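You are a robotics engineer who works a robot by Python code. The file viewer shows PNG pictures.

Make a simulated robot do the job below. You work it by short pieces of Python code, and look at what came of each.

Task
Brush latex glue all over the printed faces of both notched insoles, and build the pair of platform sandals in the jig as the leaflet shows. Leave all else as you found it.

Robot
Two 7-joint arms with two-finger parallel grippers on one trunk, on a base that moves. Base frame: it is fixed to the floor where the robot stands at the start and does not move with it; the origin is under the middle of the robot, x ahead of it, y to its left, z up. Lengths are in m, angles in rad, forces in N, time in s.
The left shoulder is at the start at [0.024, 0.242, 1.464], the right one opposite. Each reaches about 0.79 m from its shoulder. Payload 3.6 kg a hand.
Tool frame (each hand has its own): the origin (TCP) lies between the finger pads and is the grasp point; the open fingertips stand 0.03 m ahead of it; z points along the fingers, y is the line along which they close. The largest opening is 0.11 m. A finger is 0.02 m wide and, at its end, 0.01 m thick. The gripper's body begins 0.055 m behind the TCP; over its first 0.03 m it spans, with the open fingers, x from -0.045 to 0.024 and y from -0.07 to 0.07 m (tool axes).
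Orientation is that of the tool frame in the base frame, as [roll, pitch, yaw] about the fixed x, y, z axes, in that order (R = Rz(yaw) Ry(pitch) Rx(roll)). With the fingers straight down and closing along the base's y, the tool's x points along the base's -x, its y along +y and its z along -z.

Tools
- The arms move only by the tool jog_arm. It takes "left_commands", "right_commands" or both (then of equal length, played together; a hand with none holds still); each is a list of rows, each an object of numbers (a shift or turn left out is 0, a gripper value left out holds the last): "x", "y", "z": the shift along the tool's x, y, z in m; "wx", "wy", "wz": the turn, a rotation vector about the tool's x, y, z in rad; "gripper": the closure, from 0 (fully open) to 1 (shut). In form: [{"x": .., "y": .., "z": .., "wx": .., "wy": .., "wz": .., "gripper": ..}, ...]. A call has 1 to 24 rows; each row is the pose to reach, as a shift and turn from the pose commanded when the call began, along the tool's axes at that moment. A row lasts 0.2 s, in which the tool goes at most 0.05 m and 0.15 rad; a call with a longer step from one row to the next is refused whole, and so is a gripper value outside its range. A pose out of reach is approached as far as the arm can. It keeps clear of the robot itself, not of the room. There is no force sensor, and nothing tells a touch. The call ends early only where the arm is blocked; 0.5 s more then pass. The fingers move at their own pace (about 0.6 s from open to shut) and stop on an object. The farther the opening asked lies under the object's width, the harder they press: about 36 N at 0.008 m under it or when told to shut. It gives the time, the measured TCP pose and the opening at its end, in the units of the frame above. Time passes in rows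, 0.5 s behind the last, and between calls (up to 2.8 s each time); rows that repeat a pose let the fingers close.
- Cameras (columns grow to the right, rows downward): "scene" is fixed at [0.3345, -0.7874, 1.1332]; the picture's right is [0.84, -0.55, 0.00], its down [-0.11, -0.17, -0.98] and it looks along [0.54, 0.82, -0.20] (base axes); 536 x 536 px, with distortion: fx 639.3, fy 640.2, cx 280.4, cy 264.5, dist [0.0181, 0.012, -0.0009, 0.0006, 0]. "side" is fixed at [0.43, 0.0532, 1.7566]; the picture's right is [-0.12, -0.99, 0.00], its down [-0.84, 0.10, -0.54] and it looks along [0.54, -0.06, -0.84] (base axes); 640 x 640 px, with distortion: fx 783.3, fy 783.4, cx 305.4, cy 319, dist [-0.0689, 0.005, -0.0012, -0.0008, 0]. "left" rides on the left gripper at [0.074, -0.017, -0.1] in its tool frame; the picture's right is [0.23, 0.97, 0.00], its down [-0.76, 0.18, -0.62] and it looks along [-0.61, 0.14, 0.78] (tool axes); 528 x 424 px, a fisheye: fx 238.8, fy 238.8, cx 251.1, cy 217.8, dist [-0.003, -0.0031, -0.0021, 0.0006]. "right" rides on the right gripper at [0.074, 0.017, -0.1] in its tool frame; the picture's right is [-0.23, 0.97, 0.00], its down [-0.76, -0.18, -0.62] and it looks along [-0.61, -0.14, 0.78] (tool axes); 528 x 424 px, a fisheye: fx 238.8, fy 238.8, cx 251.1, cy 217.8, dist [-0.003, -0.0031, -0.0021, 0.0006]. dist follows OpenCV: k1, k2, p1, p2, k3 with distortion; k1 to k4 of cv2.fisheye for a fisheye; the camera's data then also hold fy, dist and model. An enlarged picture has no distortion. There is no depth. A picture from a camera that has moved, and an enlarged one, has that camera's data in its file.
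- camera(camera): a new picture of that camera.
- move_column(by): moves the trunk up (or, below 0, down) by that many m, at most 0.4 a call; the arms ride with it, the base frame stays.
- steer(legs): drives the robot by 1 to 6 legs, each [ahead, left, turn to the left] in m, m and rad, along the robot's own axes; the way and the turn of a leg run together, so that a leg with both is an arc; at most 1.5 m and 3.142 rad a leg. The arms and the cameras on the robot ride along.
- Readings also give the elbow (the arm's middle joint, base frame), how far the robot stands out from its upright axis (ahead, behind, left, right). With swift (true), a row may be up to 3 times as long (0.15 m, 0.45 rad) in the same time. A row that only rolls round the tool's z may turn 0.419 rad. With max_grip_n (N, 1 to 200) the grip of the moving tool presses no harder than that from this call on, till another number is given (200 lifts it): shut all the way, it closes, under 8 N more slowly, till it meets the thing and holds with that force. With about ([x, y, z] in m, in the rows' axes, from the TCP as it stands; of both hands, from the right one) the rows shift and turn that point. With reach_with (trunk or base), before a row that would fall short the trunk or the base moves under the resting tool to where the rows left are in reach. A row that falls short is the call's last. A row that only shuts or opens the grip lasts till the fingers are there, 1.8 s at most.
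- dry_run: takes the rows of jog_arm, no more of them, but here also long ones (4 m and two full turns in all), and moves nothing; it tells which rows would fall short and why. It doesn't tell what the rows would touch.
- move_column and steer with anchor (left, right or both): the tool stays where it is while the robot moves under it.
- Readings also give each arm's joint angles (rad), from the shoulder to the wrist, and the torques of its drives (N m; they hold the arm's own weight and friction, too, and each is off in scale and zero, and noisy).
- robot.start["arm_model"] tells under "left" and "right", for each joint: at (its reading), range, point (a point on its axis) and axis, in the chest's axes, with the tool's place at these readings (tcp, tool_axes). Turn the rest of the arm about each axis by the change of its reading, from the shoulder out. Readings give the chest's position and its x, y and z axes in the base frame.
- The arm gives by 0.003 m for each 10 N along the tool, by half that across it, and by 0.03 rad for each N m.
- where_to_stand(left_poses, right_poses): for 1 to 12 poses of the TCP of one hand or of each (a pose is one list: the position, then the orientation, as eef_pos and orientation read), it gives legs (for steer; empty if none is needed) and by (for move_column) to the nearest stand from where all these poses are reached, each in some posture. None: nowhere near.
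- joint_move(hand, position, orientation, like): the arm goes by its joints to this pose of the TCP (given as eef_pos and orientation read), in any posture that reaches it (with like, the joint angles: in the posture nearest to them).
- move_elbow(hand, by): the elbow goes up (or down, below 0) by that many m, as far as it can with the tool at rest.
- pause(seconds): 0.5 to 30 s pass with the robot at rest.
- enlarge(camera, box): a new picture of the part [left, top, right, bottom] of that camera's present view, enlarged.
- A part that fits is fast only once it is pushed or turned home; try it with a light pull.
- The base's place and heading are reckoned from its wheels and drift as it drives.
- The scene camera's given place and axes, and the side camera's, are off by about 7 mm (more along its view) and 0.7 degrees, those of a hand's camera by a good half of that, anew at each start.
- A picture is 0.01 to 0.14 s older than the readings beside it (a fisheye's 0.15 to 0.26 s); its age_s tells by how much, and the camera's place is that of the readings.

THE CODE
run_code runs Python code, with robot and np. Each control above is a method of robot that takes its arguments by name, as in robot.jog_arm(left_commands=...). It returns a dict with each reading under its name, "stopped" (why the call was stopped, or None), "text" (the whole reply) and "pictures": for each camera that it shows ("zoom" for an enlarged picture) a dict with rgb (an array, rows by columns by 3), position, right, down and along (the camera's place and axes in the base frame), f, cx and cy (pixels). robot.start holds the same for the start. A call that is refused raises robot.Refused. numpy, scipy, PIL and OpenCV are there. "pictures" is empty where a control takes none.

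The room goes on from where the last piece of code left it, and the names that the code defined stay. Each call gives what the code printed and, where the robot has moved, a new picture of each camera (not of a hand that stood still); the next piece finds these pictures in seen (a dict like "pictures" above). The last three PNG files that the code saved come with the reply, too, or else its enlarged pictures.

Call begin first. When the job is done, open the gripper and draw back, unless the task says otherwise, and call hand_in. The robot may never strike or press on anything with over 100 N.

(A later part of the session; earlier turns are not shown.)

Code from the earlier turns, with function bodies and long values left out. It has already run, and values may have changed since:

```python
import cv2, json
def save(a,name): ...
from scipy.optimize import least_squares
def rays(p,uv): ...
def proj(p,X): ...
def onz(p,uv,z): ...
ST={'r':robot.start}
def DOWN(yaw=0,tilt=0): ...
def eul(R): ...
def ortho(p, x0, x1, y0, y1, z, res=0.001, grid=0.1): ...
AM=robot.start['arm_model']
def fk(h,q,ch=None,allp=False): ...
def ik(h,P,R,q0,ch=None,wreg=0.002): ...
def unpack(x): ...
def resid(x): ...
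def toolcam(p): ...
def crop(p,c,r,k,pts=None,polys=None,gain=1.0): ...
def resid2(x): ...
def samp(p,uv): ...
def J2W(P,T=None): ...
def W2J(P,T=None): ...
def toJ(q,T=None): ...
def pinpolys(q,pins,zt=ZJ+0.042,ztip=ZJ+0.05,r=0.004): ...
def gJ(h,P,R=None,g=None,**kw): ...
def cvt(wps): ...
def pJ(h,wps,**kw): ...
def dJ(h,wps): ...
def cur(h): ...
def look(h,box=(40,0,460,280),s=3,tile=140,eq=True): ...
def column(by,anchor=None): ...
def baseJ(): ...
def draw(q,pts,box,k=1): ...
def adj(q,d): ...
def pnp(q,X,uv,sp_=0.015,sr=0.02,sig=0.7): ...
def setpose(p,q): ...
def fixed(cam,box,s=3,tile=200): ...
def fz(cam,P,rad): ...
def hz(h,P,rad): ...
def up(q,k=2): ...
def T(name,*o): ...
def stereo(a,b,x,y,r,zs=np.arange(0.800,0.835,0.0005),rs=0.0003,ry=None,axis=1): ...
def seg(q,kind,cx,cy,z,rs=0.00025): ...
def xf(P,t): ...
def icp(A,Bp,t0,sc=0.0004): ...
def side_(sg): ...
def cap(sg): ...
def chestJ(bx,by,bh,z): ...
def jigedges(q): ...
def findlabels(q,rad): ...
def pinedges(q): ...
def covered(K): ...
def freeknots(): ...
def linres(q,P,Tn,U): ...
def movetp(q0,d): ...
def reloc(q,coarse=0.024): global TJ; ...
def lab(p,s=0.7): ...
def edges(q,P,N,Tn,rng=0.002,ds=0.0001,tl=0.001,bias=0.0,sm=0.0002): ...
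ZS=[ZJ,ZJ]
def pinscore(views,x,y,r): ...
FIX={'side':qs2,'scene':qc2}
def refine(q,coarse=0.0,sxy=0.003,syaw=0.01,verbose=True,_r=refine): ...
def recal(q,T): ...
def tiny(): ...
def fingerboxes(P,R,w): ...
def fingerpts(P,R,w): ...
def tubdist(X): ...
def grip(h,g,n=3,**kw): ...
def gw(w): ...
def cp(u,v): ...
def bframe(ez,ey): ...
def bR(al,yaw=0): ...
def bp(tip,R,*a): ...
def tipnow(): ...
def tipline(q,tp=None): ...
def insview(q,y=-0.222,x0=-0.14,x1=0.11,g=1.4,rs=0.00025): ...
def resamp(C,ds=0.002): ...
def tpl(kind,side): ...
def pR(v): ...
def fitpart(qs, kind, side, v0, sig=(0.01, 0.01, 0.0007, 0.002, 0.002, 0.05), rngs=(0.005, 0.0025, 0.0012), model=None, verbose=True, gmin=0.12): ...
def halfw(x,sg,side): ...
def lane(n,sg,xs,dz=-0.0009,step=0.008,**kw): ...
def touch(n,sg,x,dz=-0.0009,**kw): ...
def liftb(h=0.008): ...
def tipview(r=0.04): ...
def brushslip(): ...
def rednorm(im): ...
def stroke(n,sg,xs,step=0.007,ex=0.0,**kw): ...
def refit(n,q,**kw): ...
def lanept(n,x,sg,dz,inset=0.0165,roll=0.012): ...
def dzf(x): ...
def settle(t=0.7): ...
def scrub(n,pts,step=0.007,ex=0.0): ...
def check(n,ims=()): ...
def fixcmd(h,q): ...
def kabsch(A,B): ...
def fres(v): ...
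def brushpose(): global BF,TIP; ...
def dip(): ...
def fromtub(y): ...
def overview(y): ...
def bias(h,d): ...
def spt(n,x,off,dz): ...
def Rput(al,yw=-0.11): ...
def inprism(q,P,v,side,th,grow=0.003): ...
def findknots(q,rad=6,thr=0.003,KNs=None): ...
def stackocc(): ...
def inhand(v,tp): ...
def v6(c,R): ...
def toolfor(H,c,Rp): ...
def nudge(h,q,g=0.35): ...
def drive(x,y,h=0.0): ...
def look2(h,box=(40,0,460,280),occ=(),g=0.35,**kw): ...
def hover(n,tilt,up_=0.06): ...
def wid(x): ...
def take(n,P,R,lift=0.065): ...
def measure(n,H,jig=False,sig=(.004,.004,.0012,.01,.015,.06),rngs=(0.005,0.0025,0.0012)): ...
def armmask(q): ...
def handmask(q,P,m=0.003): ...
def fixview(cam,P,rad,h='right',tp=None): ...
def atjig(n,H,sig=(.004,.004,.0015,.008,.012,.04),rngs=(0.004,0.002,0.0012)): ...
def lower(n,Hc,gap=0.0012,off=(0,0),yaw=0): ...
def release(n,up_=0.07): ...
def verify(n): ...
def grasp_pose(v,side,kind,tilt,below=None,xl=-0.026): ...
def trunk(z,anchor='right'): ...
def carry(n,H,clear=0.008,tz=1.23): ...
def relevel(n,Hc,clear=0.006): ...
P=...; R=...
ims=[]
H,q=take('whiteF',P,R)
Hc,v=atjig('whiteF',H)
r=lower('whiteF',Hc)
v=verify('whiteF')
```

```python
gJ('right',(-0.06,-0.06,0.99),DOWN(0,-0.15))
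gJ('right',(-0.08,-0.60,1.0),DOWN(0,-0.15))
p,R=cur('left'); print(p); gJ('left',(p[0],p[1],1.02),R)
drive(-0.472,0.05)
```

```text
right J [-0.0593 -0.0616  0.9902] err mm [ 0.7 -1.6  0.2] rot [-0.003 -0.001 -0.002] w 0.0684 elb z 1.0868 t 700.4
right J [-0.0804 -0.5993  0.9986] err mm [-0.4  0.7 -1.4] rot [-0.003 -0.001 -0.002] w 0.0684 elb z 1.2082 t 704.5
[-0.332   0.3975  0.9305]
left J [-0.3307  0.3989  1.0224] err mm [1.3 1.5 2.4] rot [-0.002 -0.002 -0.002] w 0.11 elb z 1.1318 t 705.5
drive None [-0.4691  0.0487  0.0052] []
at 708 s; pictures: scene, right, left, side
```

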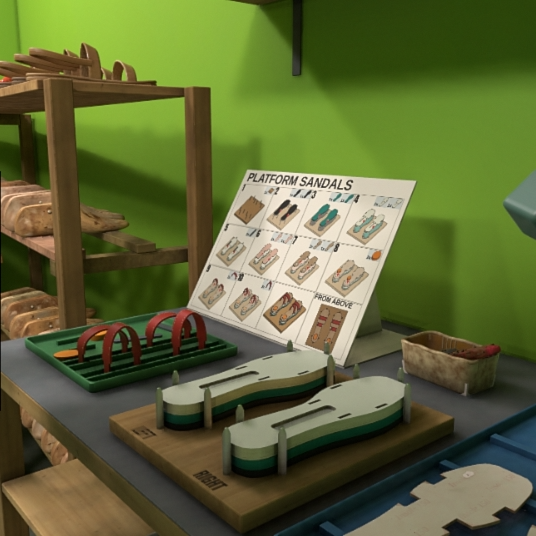

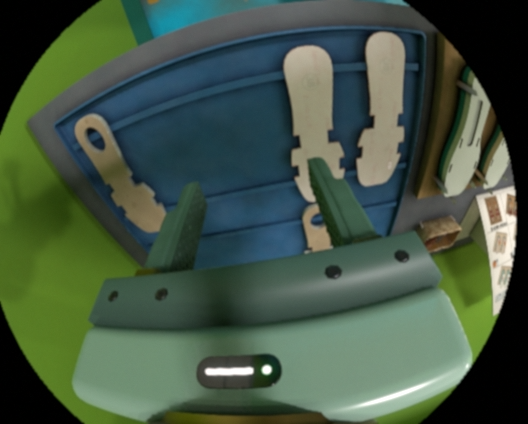

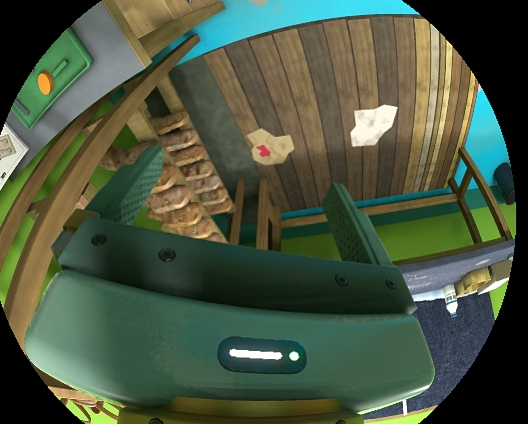

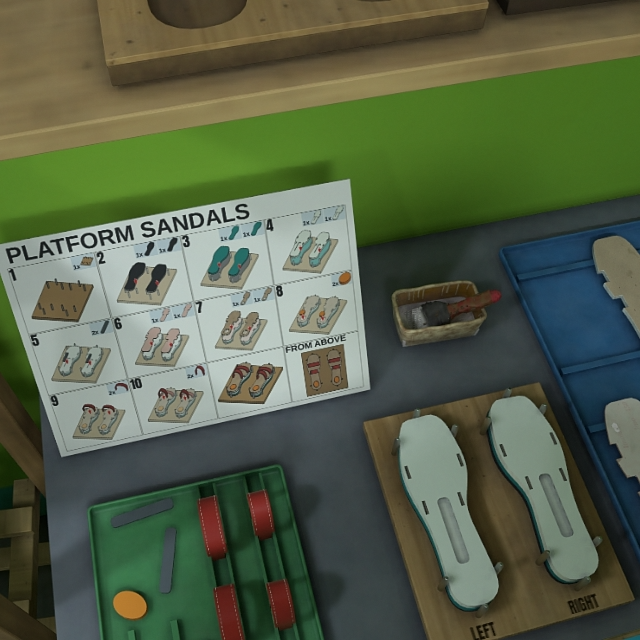

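```python
S=FIX['scene']; s_=S['s']
for nm,u in [('post1 top',(48,80)),('post1 r',(72,80)),('post2 top',(185,88)),('post2 r',(210,88))]:
    d=rays(S,[((u[0]+.5)*s_-.5,(u[1]+.5)*s_-.5)])[0]
    print(nm,[np.round(S['position']+d*((y-S['position'][1])/d[1]),3).tolist() for y in (0.6,0.7,0.8)])
ql=look('left',(0,0,280,280),s=2,tile=140)
save(ql['rgb'],'z0.png'); print(ql['position'],ql['s'])
print(AM['left']['range'])
```

```text
post1 top [[-0.016, 0.6, 1.218], [0.022, 0.7, 1.226], [0.06, 0.8, 1.234]]
post1 r [[0.026, 0.6, 1.221], [0.067, 0.7, 1.229], [0.109, 0.8, 1.237]]
post2 top [[0.252, 0.6, 1.219], [0.315, 0.7, 1.228], [0.377, 0.8, 1.236]]
post2 r [[0.311, 0.6, 1.222], [0.378, 0.7, 1.231], [0.446, 0.8, 1.24]]
[-0.3689  0.5113  1.0972] 2
[[-1.15192, 2.96706], [-0.40143, 2.56563], [-2.56563, 2.56563], [0.03491, 2.51327], [-2.86234, 2.86234], [-2.86234, 2.86234], [-3.00197, 3.00197]]
at 708 s; pictures: z0.png
```

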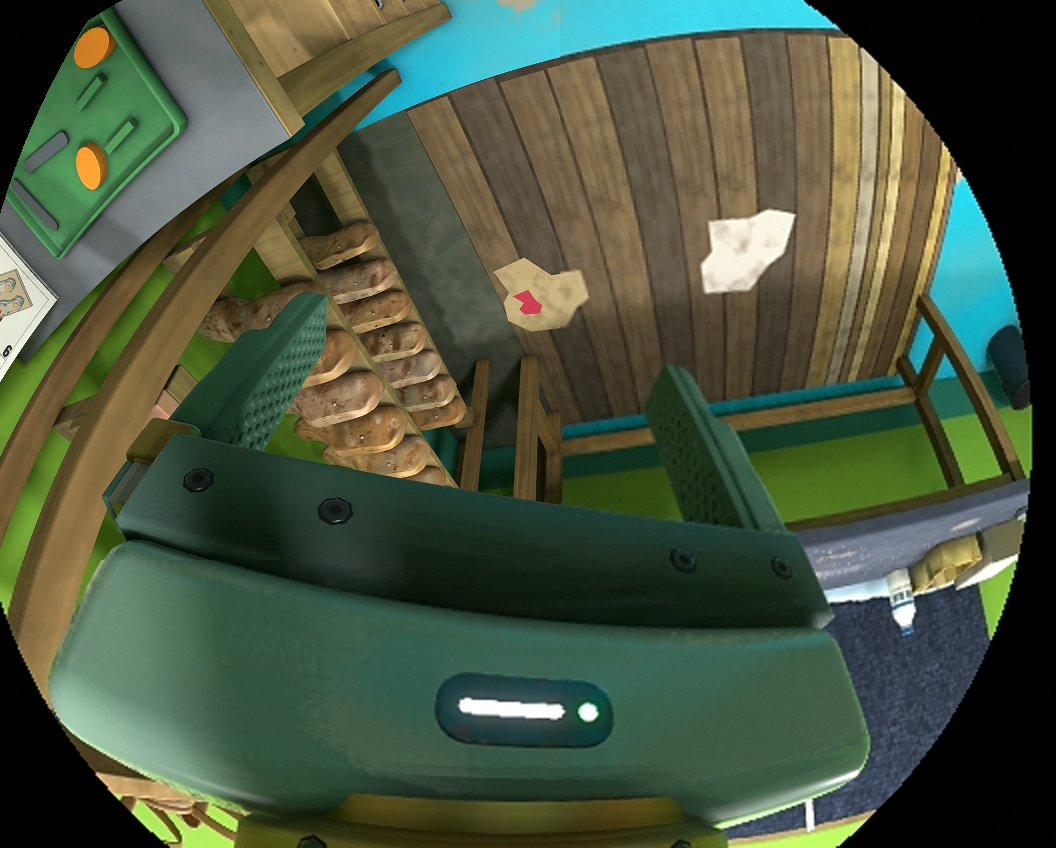

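```python
print(onz(ql,[(388,70),(400,80)],0.0))
def sweep(h,poses,bx,by,z,q0=None):
    ch=chestJ(bx,by,0,z); q=np.array(q0 if q0 is not None else ST['r'][h+'_joint angles']); out=[]
    for P,R in poses:
        q,e=ik(h,np.array(P,float),R,q,ch); pts=fk(h,q,ch,True)[2]
        out.append((np.round(q,2),round(e,4),np.round(pts[3],3)))
    return out
poses=[((-0.15,0.40,1.0),DOWN(0.3,-0.2)),((0.03,0.40,0.92),DOWN(0,0)),((0.03,0.40,0.835),DOWN(0,0)),((0.095,0.43,0.92),DOWN(-0.8,0)),((0.095,0.43,0.835),DOWN(-1.57,0)),((-0.03,0.06,0.92),DOWN(-0.5,0)),((-0.03,0.06,0.88),DOWN(0,0)),((-0.03,-0.06,0.88),DOWN(0,0))]
for z in (1.2,1.28,1.35):
    print(z)
    for o in sweep('left',poses,-0.469,0.049,z): print('  ',*o)
```

```text
[[ 0.0055  0.5981  0.    ]
 [-0.0082  0.6328  0.    ]]
1.2
   [-1.13  1.56  1.22  2.49  1.92 -1.78  1.77] 0.0099 [-0.375  0.603  1.195]
   [-1.13  2.23  0.85  1.64  2.09 -1.28  0.97] 0.0001 [-0.197  0.525  1.24 ]
   [-1.13  2.52  0.39  1.52  2.26 -0.74  0.68] 0.0001 [-0.143  0.463  1.248]
   [-1.13  2.45  0.65  1.24  2.42 -1.19 -0.19] 0.0 [-0.154  0.476  1.251]
   [-1.13  2.55  0.36  1.32  2.5  -0.79 -1.14] 0.0333 [-0.14   0.457  1.249]
   [-1.13  2.55  1.06  2.08  1.91 -1.14  1.23] 0.1206 [-0.136  0.445  1.264]
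   [-1.13  2.55  0.96  2.09  1.82 -1.02  1.71] 0.1362 [-0.136  0.446  1.262]
   [-1.13  2.55  1.05  2.14  1.8  -0.96  1.76] 0.2308 [-0.136  0.445  1.264]
1.28
   [-0.03  0.86  0.05  2.4   1.77 -2.44  1.82] 0.0001 [-0.414  0.528  1.075]
   [ 0.63  0.49 -0.27  1.41  1.45 -2.34  1.03] 0.0001 [-0.253  0.431  1.055]
   [ 0.59  0.46 -0.35  1.19  1.19 -1.94  0.75] 0.0 [-0.258  0.42   1.045]
   [ 0.91  0.46 -0.4   0.94  1.3  -2.05 -0.09] 0.0 [-0.194  0.42   1.106]
   [ 0.96  0.39 -0.56  0.57  1.16 -1.62 -1.15] 0.0001 [-0.18   0.395  1.109]
   [ 0.87  0.1  -1.05  1.47  1.53 -2.24  1.35] 0.0001 [-0.19   0.298  1.068]
   [ 0.79  0.08 -1.03  1.38  1.37 -2.12  1.71] 0.0 [-0.205  0.29   1.052]
   [ 0.92 -0.29 -1.1   0.9   1.23 -1.91  1.63] 0.0 [-0.197  0.176  1.094]
1.35
   [-0.11  0.48  0.11  2.24  1.37 -2.41  1.42] 0.0 [-0.448  0.439  1.074]
   [ 0.58  0.37 -0.21  1.16  1.1  -2.03  0.71] 0.0001 [-0.26   0.397  1.113]
   [ 0.65  0.32 -0.32  0.77  0.92 -1.59  0.45] 0.0 [-0.243  0.381  1.119]
   [ 0.99  0.32 -0.37  0.44  0.98 -1.62 -0.45] 0.0001 [-0.177  0.378  1.196]
   [ 0.98  0.27 -0.56  0.19  1.02 -1.25 -1.41] 0.0303 [-0.176  0.359  1.188]
   [ 0.44 -0.37 -0.27  1.23  0.52 -2.13  0.61] 0.0001 [-0.297  0.171  1.095]
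   [ 0.44 -0.38 -0.22  1.09  0.37 -1.92  0.98] 0.0 [-0.297  0.169  1.096]
   [ 0.99 -0.38 -1.5   0.49  1.42 -1.42  1.36] 0.0073 [-0.208  0.148  1.188]
at 708 s; pictures: none, as the robot has not moved
```

```python
print(cur('left')[0], ST['r']['left_joint angles'])
w=[((-0.22,0.48,1.04),DOWN(0.6,-0.25)),((-0.05,0.38,1.0),DOWN(0,-0.15))]
print(dJ('left',w))
```

```text
[-0.3281  0.602   1.0207] [-1.07, 0.6, 1.388, 2.421, 1.82, -2.016, 1.515]
left hand would fall short: row 1, 2 (row 1: joint 4 at its end (1 is at the shoulder); short by 0.104 m and 0.262 rad; another posture of the arm reaches the last pose; with reach_with the robot looks for a place from which the rows are in reach)
at 708 s; pictures: scene, side
```

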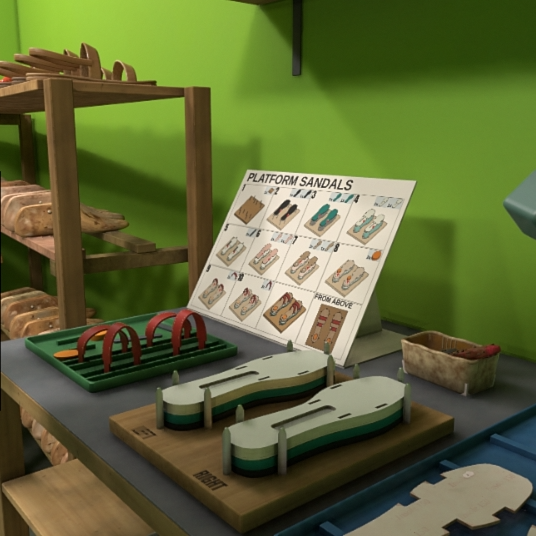

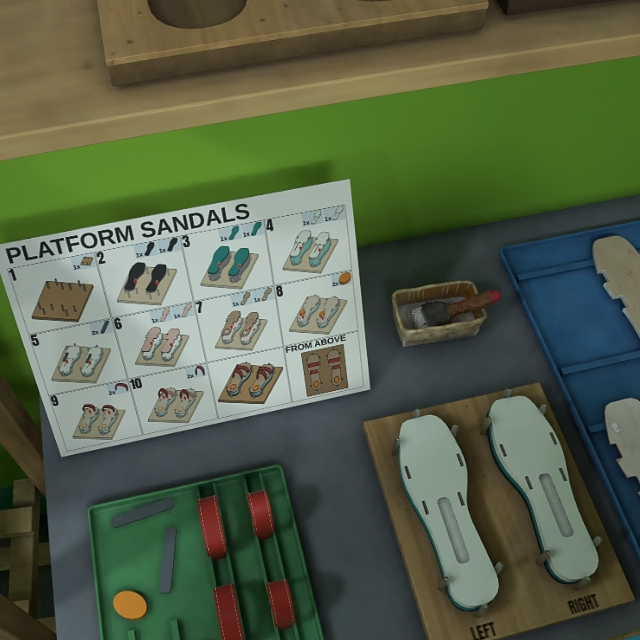

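```python
w=[((-0.25,0.60,0.98),DOWN(0.8,-0.25)),((-0.13,0.50,0.97),DOWN(0.4,-0.2)),((-0.03,0.38,0.98),DOWN(0,-0.15))]
print(dJ('left',w))
ch=chestJ(-0.469,0.049,0.005,1.23); q0=np.array(ST['r']['left_joint angles'])
q1,e=ik('left',np.array([-0.05,0.38,1.0]),DOWN(0,-0.15),np.array([0.5,0.5,-0.3,1.9,1.5,-2.3,1.3]),ch); print(q1,e)
for t in np.linspace(0,1,9):
    p,R,pts=fk('left',q0+(q1-q0)*t,ch,True); print(np.round(p,3),np.round(R[:,2],2),np.round(pts[3],3),np.round(pts[5],3))
```

```text
every row is in reach
[ 0.6519  0.9704 -0.4234  2.1161  2.0038 -2.388   1.6122] 2.8555723060832285e-05
[-0.33   0.601  1.021] [ 0.15  0.26 -0.95] [-0.633  0.49   1.132] [-0.359  0.552  1.202]
[-0.283  0.565  0.984] [ 0.21  0.09 -0.97] [-0.597  0.499  1.087] [-0.323  0.548  1.169]
[-0.234  0.525  0.962] [ 0.24 -0.05 -0.97] [-0.553  0.508  1.052] [-0.28   0.534  1.146]
[-0.188  0.485  0.953] [ 0.24 -0.15 -0.96] [-0.504  0.515  1.03 ] [-0.235  0.513  1.135]
[-0.148  0.447  0.955] [ 0.23 -0.2  -0.95] [-0.454  0.521  1.02 ] [-0.191  0.486  1.136]
[-0.115  0.415  0.963] [ 0.2  -0.22 -0.96] [-0.405  0.527  1.021] [-0.153  0.456  1.144]
[-0.088  0.393  0.974] [ 0.18 -0.18 -0.97] [-0.361  0.532  1.034] [-0.122  0.427  1.157]
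[-0.067  0.381  0.986] [ 0.16 -0.11 -0.98] [-0.323  0.537  1.054] [-0.097  0.401  1.173]
[-0.05  0.38  1.  ] [ 0.15 -0.   -0.99] [-0.293  0.542  1.082] [-0.078  0.38   1.188]
at 708 s; pictures: scene, side
```

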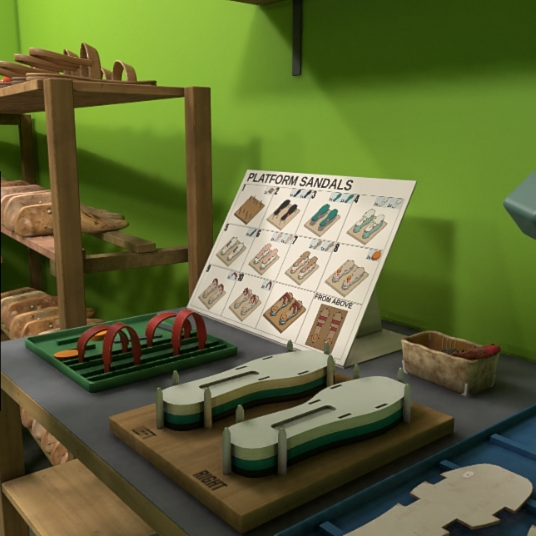

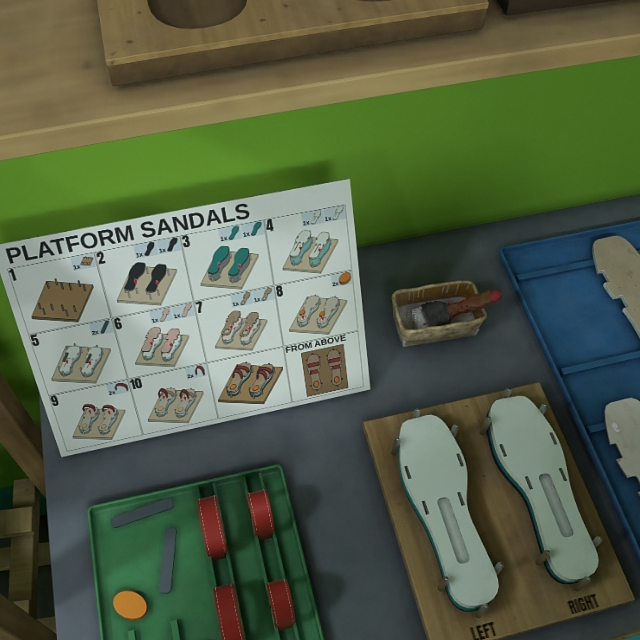

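```python
w=[((-0.26,0.59,0.98),DOWN(0.8,-0.25),gw(0.08)),((-0.15,0.48,0.96),DOWN(0.4,-0.2)),((-0.05,0.36,0.97),DOWN(0,-0.15)),((-0.06,0.06,0.97),DOWN(0,-0.2))]
t=dJ('left',w); print(t)
if 'every' in t:
    r=pJ('left',w); print(r['left_joint angles'],W2J(r['left_elbow']))
    q=look2('left',(70,0,490,280),g=0); q=reloc(q,coarse=0.008); QL0=q
    save(np.clip(ortho(q,-0.15,0.15,-0.13,0.13,0.8504,0.0003,0)*1.0,0,255),'z0.png')
```

```text
every row is in reach
left J [-0.0583  0.0585  0.9708] err mm [ 1.7 -1.5  0.8] rot [0.003 0.001 0.002] w 0.0798 elb z 1.0803 t 713.1
[1.155, 0.222, -1.255, 1.899, 1.822, -2.396, 2.367] [-0.1372  0.3357  1.0803]
refine mm/mrad [-2.4  1.3  0.1 -2.7 -1.5 -0.5] pts 3 edges 120 inl 0.94 sd [0.24 0.24 0.21 0.91 1.04 0.47]
TJ [ 0.7258 -0.2108  0.1178] -> [ 0.7281 -0.2115  0.1184]
base [-0.4713  0.0499  0.0046]
at 714 s; pictures: scene, left, side, z0.png
```

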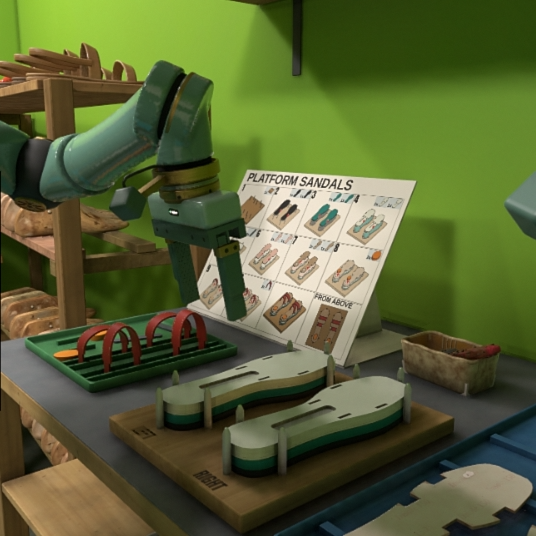

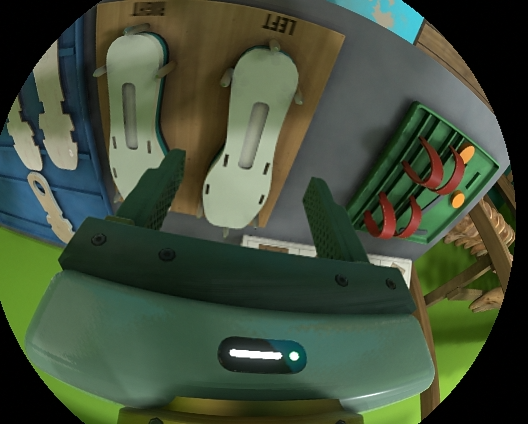

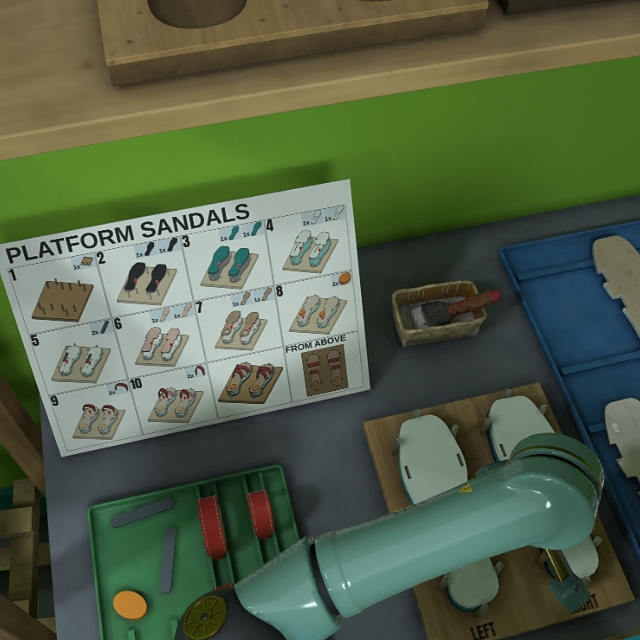

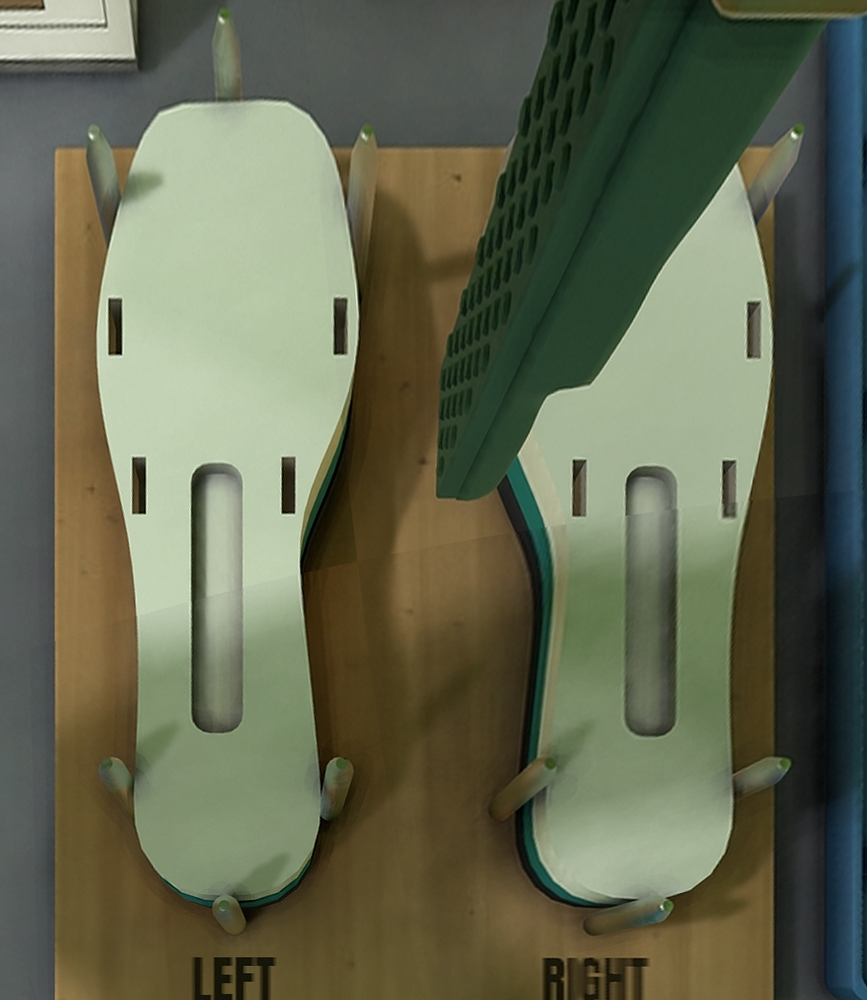

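```python
GQ=[]
for P,R in [((0.03,0.30,0.97),DOWN(0,0)),((0.05,0.41,0.95),DOWN(0,0)),((-0.04,0.42,0.95),DOWN(0,0))]:
    r=gJ('left',P,R,gw(0.10)); assert r['ok']
    q=look2('left',(70,0,490,280),s=3); GQ.append(q)
print(r['left_joint angles'],W2J(r['left_elbow']))
for i,q in enumerate(GQ): save(np.clip(ortho(q,-0.14,0.15,0.23,0.52,0.8035,0.0003,0.02)*1.2,0,255),f'z{i}.png')
```

```text
left J [0.0279 0.3012 0.9701] err mm [-2.1  1.2  0.1] rot [-0.003  0.    -0.002] w 0.1 elb z 1.0861 t 715.7
left J [0.0508 0.4091 0.9506] err mm [ 0.8 -0.9  0.6] rot [-0.003 -0.002 -0.002] w 0.1 elb z 1.0846 t 717.4
left J [-0.0397  0.4179  0.9503] err mm [ 0.3 -2.1  0.3] rot [0.004 0.002 0.001] w 0.1 elb z 1.0948 t 719.4
[0.705, 1.014, -0.586, 1.869, 1.944, -2.22, 1.36] [-0.2909  0.5536  1.0948]
at 720 s; pictures: scene, left, side, z0.png, z1.png, z2.png
```

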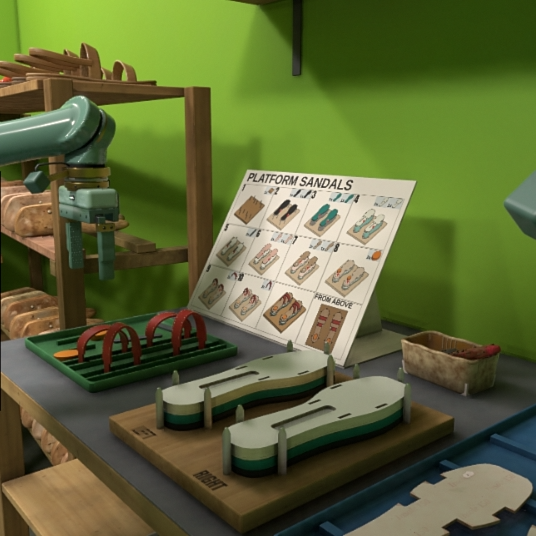

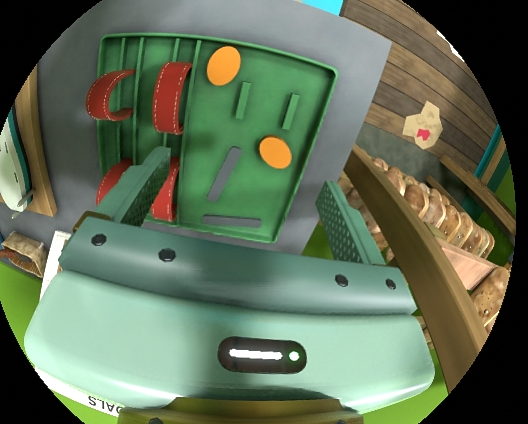

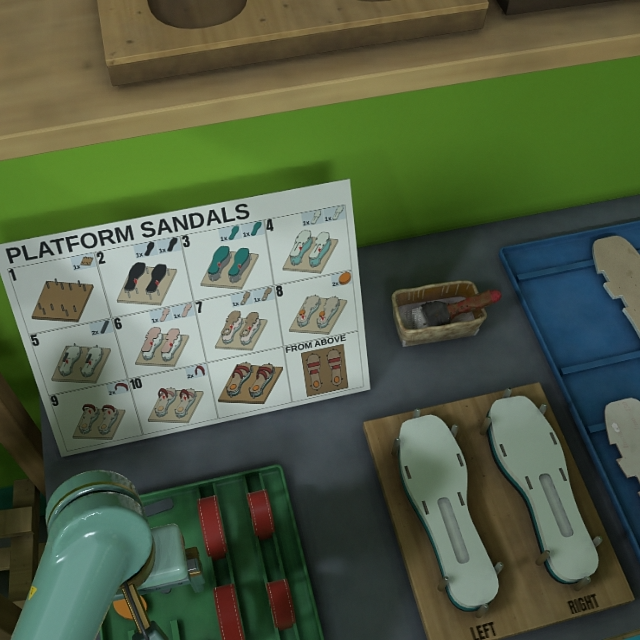

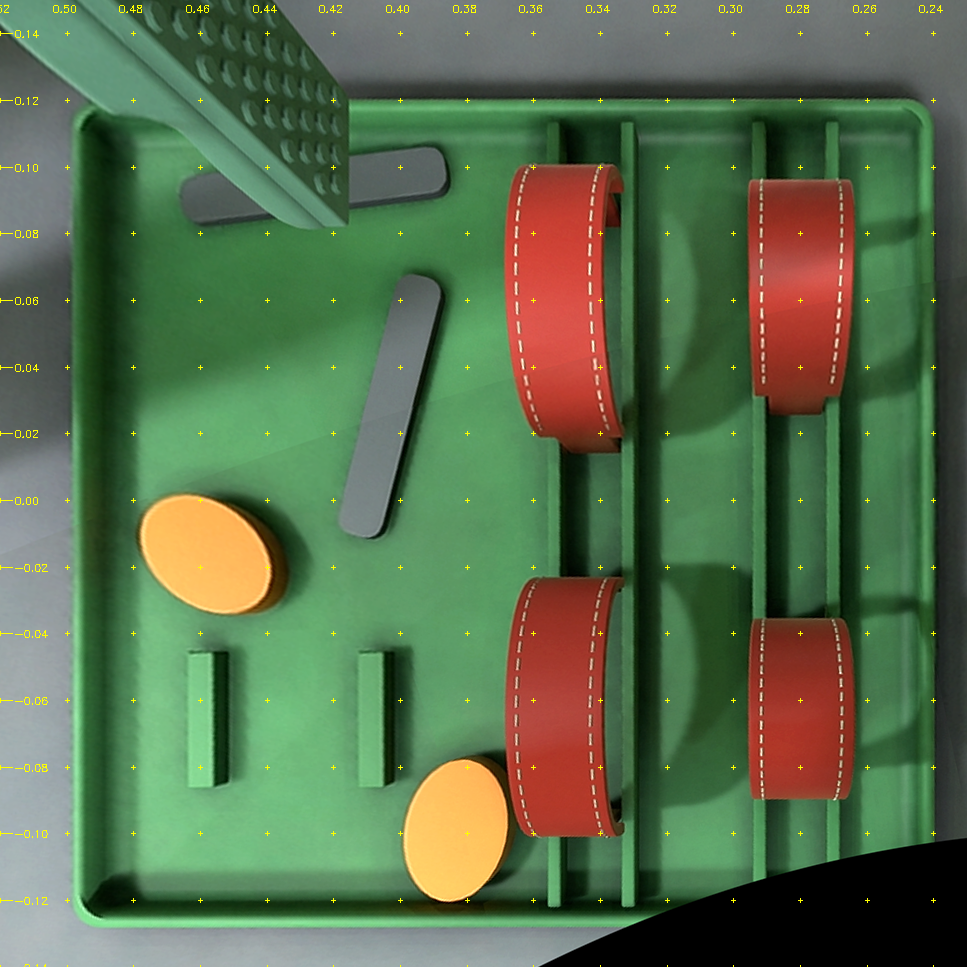

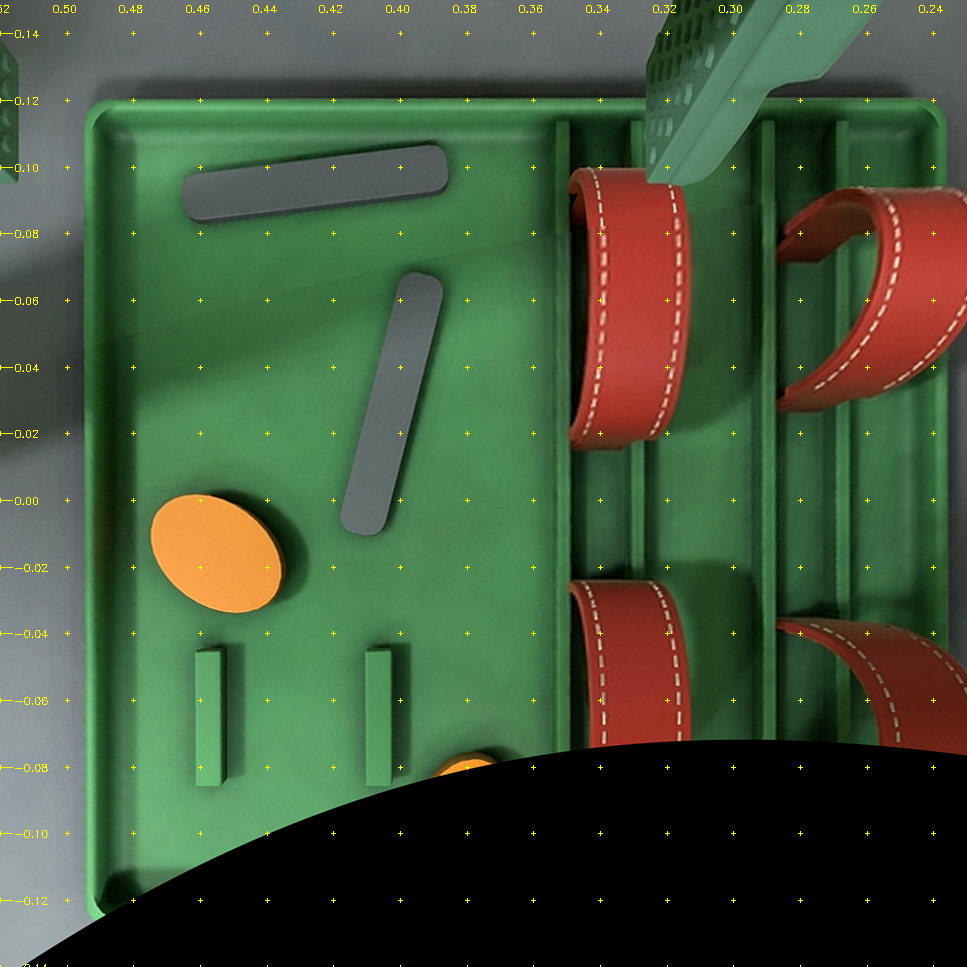

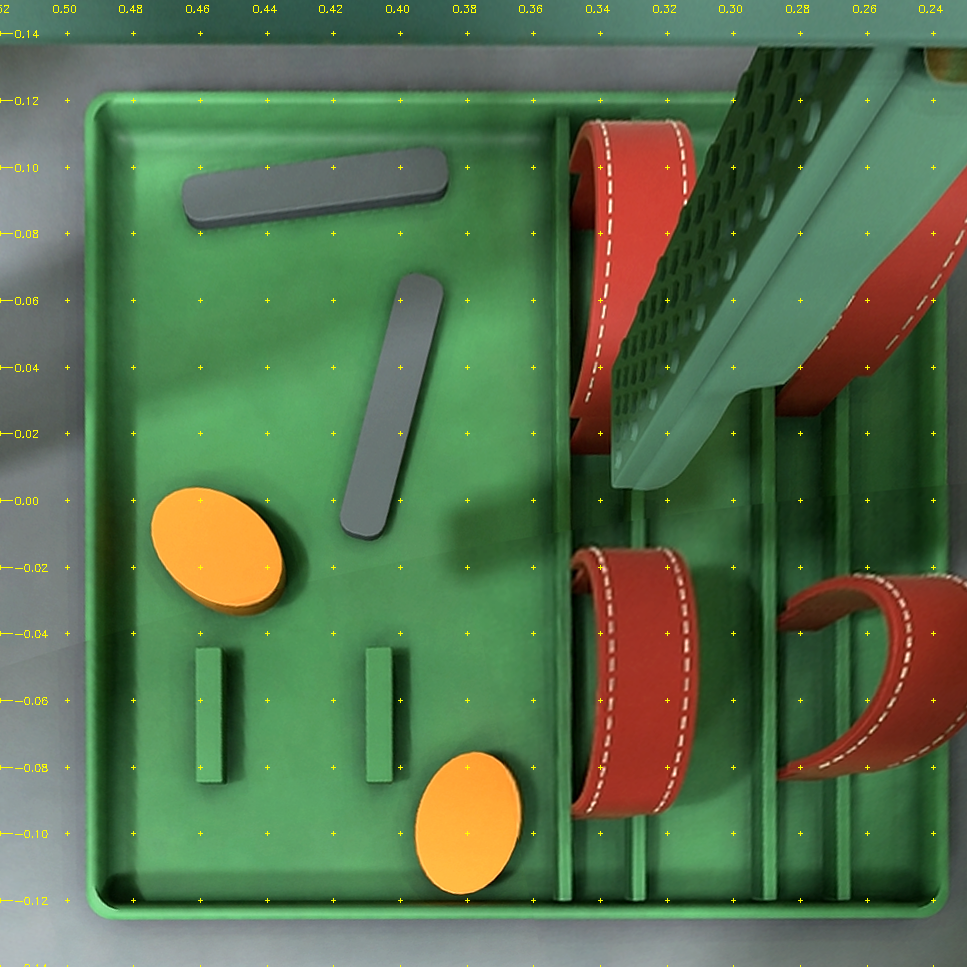

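```python
def rrect(L,W,r,nl=30,nw=4,nc=4):
    P=[];N=[]
    for sx,sy,a0 in((1,1,0),(-1,1,np.pi/2),(-1,-1,np.pi),(1,-1,1.5*np.pi)):
        for a in a0+(np.arange(nc)+.5)/nc*np.pi/2:
            n=np.array([np.cos(a),np.sin(a)]); P.append(np.array([sx*(L/2-r),sy*(W/2-r)])+r*n); N.append(n)
    for s in(-1,1):
        for t in np.linspace(-1,1,nl): P.append([t*(L/2-r-0.001),s*W/2]); N.append([0,s])
        for t in np.linspace(-1,1,nw): P.append([s*L/2,t*max(W/2-r-0.0003,0)]); N.append([s,0])
    P=np.c_[np.array(P),np.zeros(len(P))]; N=np.c_[np.array(N),np.zeros(len(P))]
    return P,N,np.c_[-N[:,1],N[:,0],N[:,2]]
def ellip(L,W,n=72):
    a=np.arange(n)*2*np.pi/n; P=np.c_[L/2*np.cos(a),W/2*np.sin(a),0*a]; N=np.c_[np.cos(a)/L,np.sin(a)/W,0*a]; N/=np.linalg.norm(N,axis=1)[:,None]
    return P,N,np.c_[-N[:,1],N[:,0],N[:,2]]
def fitshape(qs,mk,s0,v0,th,sig=(.01,.01,.0002,.001,.001,.1),ssig=0.002,rngs=(0.003,0.0015,0.0008),gmin=0.08,name='',camsig=None,verbose=True):
    # th>0: edges that face the camera are matched at the foot of the wall; th=0: all at the top
    qs=qs if isinstance(qs,list) else [qs]; x0=np.r_[v0,s0]; x=x0.copy(); sg=np.r_[sig,np.ones(len(s0))*ssig]
    for rng in rngs:
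        obs=[]
        for q in qs:
            c,R=pR(x); P0,N0,T0=mk(*x[6:]); Pw=c+P0@R.T; N=N0@R.T; facing=((q['position']-Pw)*N).sum(1)>0
            dz=np.outer(facing,[0,0,-th]); Pw=c+(P0+dz)@R.T
            s_,g=edges(q,Pw,N,T0@R.T,rng,bias=0.3,tl=0.0005); m=g>gmin
            obs.append((q,m,dz[m],proj(q,Pw+N*s_[:,None])[m],q['f']/716*0.8))
        def f(x):
            c,R=pR(x); P0,N0,T0=mk(*x[6:]); return np.concatenate([linres(q,c+(P0[m]+dz)@R.T,T0[m]@R.T,U)/w for q,m,dz,U,w in obs])
        x=least_squares(lambda x:np.r_[(lambda r:np.sign(r)*np.sqrt(np.log1p(r*r)))(f(x)),(x-x0)/sg],x,x_scale=0.001).x
    r=f(x)
    if verbose: print('fit',name,'mm',np.round(x[:3]*1000,1),'mrad',np.round(x[3:6]*1000,1),'size',np.round(x[6:]*1000,2),'n',len(r),'inl',round(float(np.mean(abs(r)<1.2)),2))
    return x
for q in GQ: q['occ']=[]
SA=[fitshape(q,rrect,(0.079,0.0135,0.005),[0.029,0.4025,0.8065,0,0,-0.22],0.003,name='A') for q in GQ]
SB=[fitshape(q,rrect,(0.079,0.0135,0.005),[0.094,0.425,0.8065,0,0,-1.44],0.003,name='B') for q in GQ]
QL0['occ']=[]
GL=fitshape(QL0,rrect,(0.081,0.015,0.005),[-0.0294,0.0649,0.8504,0,0,0],0,name='grooveL',rngs=(0.001,0.0006))
GR=fitshape(QL0,rrect,(0.081,0.015,0.005),[-0.0304,-0.0652,0.8504,0,0,0],0,name='grooveR',rngs=(0.001,0.0006))
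o1=np.clip(ortho(GQ[1],-0.02,0.08,0.38,0.425,0.8065,0.0001,0)*1.5,0,255); o2=ortho(QL0,-0.08,0.02,0.0425,0.0875,0.8504,0.0001,0)
save(np.hstack([o1[:1000,:450],o2[:1000,:450]]),'z0.png')
```

```text
fit A mm [ 27.8 402.7 806.5] mrad [  -0.   -0. -246.] size [79.33 12.21  4.97] n 84 inl 0.99
fit A mm [ 28.4 402.5 806.5] mrad [  -0.    -0.  -249.6] size [79.15 13.38  5.07] n 84 inl 1.0
fit A mm [ 27.6 402.7 806.5] mrad [   0.     0.  -249.8] size [78.13 13.34  4.88] n 84 inl 1.0
fit B mm [ 93.9 425.4 806.5] mrad [   -0.     0. -1443.] size [78.5  12.14  4.43] n 35 inl 1.0
fit B mm [ 94.6 425.4 806.5] mrad [   -0.      0.  -1446.6] size [79.06 12.48  4.67] n 84 inl 1.0
fit B mm [ 93.7 425.6 806.5] mrad [    0.      0.  -1450.4] size [79.08 11.45  4.7 ] n 84 inl 1.0
fit grooveL mm [-29.3  65.  850.4] mrad [-0.  -0.   1.9] size [80.95 15.43  6.  ] n 84 inl 1.0
fit grooveR mm [-30.3 -65.1 850.4] mrad [ 0.  -0.  -5.4] size [81.11 15.47  6.02] n 84 inl 1.0
at 720 s; pictures: z0.png
```

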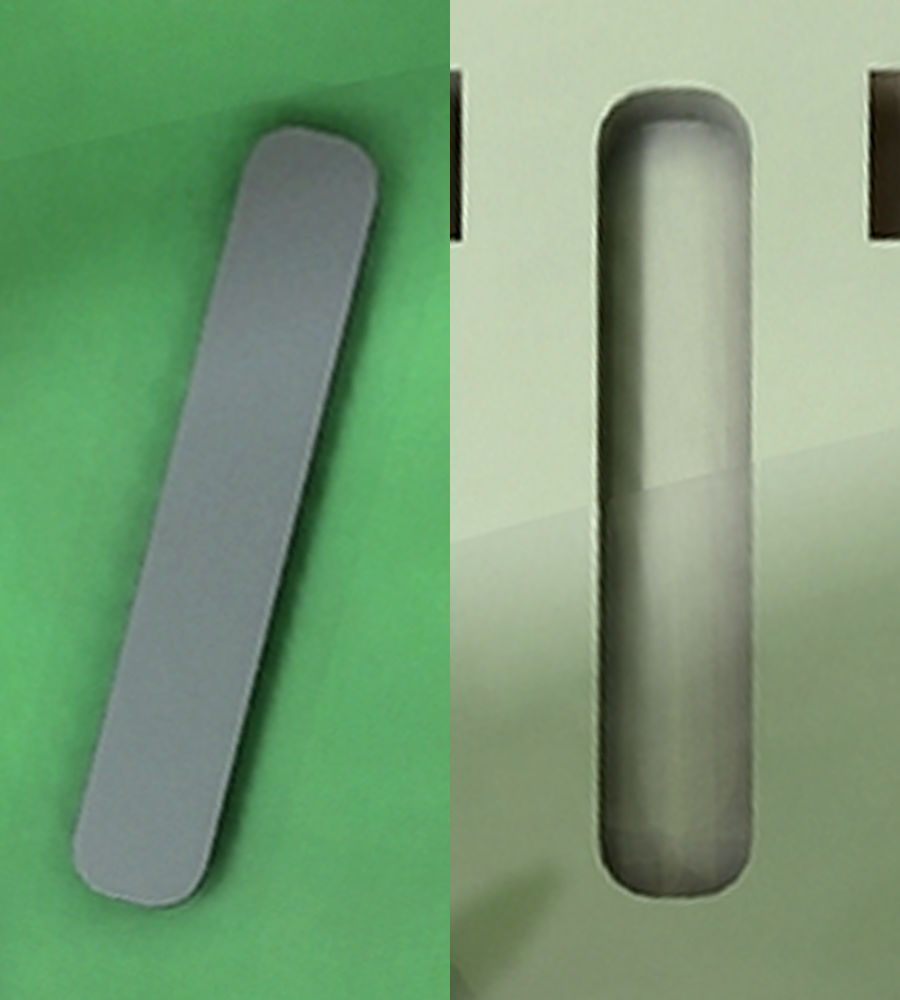

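```python
ZF=0.8035; SH=(0.079,0.0133,0.005)
def lookL(box=(130,20,390,260),s=4,tile=130,g=0.35):
    q=look2('left',box,g=g,s=s,tile=tile); q['occ']=[]; return q
def show(q,c,rad,polys=(),name='z0.png',gain=1.2,n=900):
    u=proj(q,[c])[0]; r=rad/np.linalg.norm(np.array(c)-q['position'])*q['f']
    save(crop(q,u,r,n/2/r,polys=[proj(q,p) for p in polys],gain=gain),name)
def outline(x,mk=rrect,dz=0):
    c,R=pR(x); P=mk(*x[6:])[0]; P=P[np.argsort(np.arctan2(P[:,1],P[:,0]))]; P=np.vstack([P,P[:1]]); return c+(P+[0,0,dz])@R.T
a=np.mean(SA,0); R=DOWN(a[5],0)
w=[((a[0],a[1],0.94),R,gw(0.034)),((a[0],a[1],0.865),R)]
print(dJ('left',w+[((a[0],a[1],0.832),R)]))
r=pJ('left',w); q=lookL()
a=fitshape(q,rrect,SH,a[:6],0.003,name='A',ssig=0.001,rngs=(0.002,0.001))
show(q,a[:3],0.06,[outline(a)]+fingerboxes(np.r_[a[:2],ZF+0.03],DOWN(a[5],0),0.03))
```

```text
every row is in reach
left J [0.0289 0.4023 0.8666] err mm [ 1.  -0.4  1.6] rot [0.003 0.    0.002] w 0.0343 elb z 1.0329 t 721.4
fit A mm [ 28.9 402.6 806.5] mrad [  -0.    -0.  -247.3] size [79.04 13.57  4.95] n 84 inl 0.98
at 722 s; pictures: scene, left, side, z0.png
```

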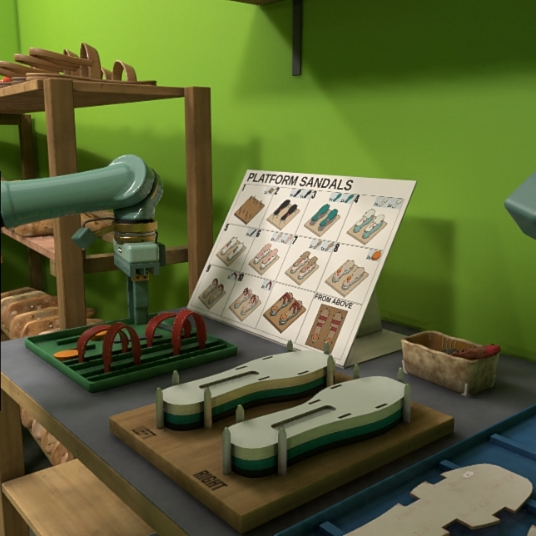

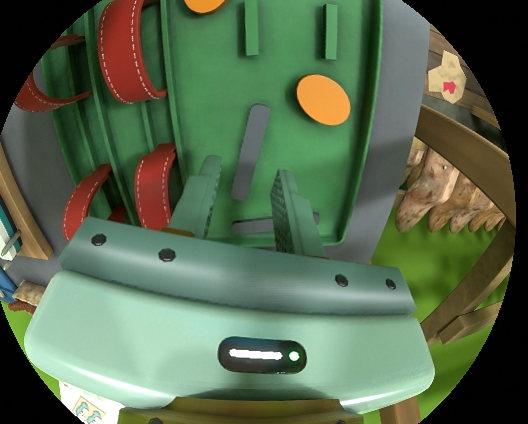

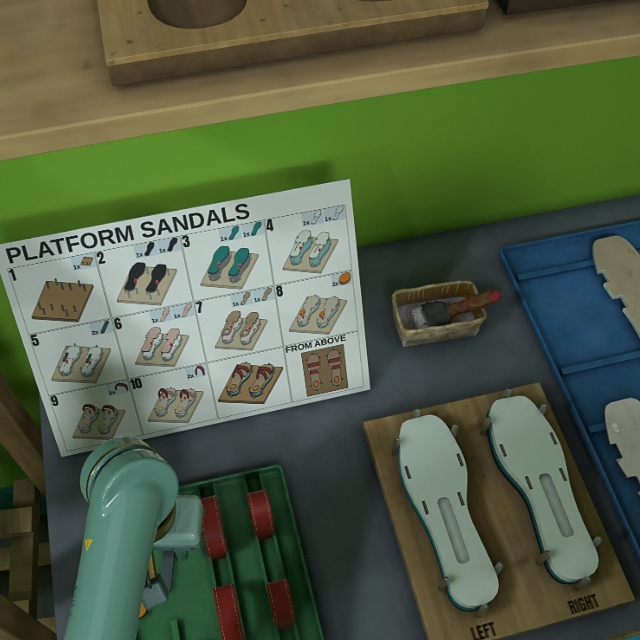

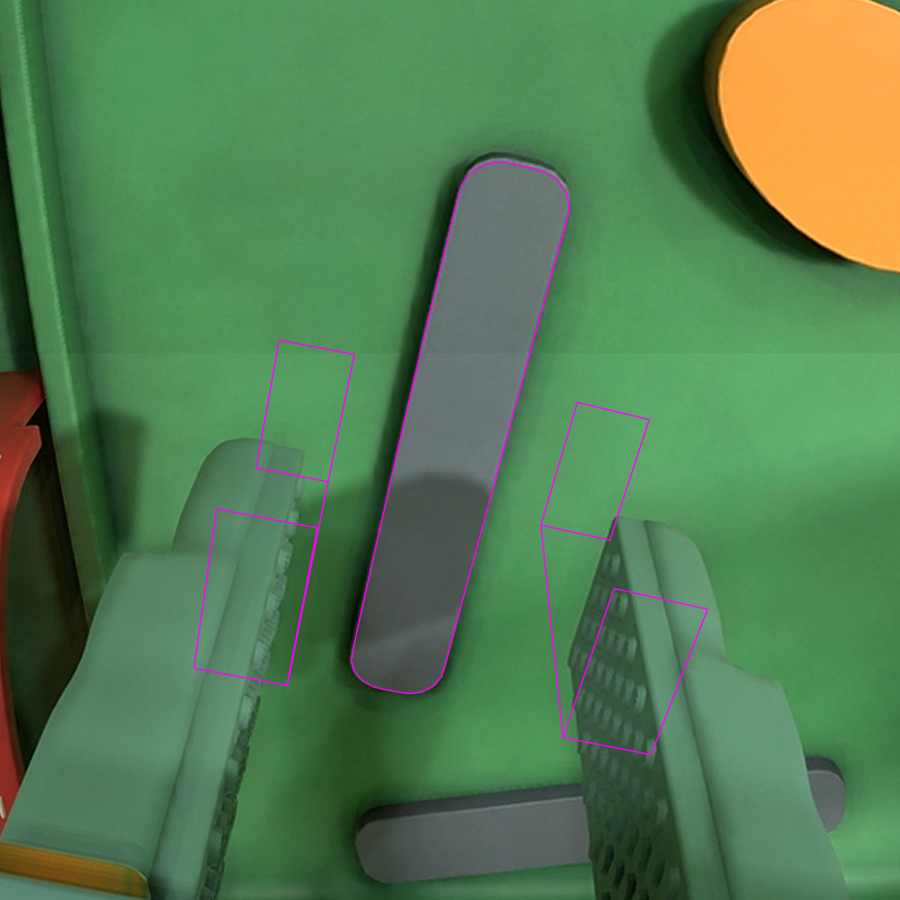

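```python
R=DOWN(a[5],0); P=np.r_[a[:2],ZF+0.03]
r=pJ('left',[(P+[0,0,0.008],R,gw(0.026),0.012),(P+[0,0,0.002],R,None,0.003)],hold=2); t0=np.array(r['left_joint torques']) if 'left_joint torques' in r else None
print([k for k in r.keys()])
q=lookL(g=0); print(q['tp'][0]); a2=fitshape(q,rrect,SH,a[:6],0.003,name='A',ssig=0.0001,sig=(.003,.003,.003,.001,.001,.1),rngs=(0.002,0.001))
show(q,a[:3],0.05,[outline(a2)])
```

```text
left J [0.0293 0.4037 0.8361] err mm [0.4 1.2 0.6] rot [0.003 0.    0.   ] w 0.0256 elb z 1.0265 t 723.6
['stopped', 'text', 'clock', 'left_eef_pos', 'left_orientation', 'left_gripper_width', 'left_joint angles', 'left_joint torques', 'left_elbow', 'right_eef_pos', 'right_orientation', 'right_gripper_width', 'right_joint angles', 'right_joint torques', 'right_elbow', "left joints allow a turn about the tool's z of", 'trunk travel left (down, up)', 'robot x, y, heading', 'stands out', 'chest position', 'chest axes', 'pictures', 'ok']
[0.0286 0.4034 0.8357]
fit A mm [ 28.6 402.7 806.2] mrad [  -0.     0.1 -247.1] size [78.97 13.49  5.02] n 75 inl 0.93
at 724 s; pictures: scene, left, side, z0.png
```

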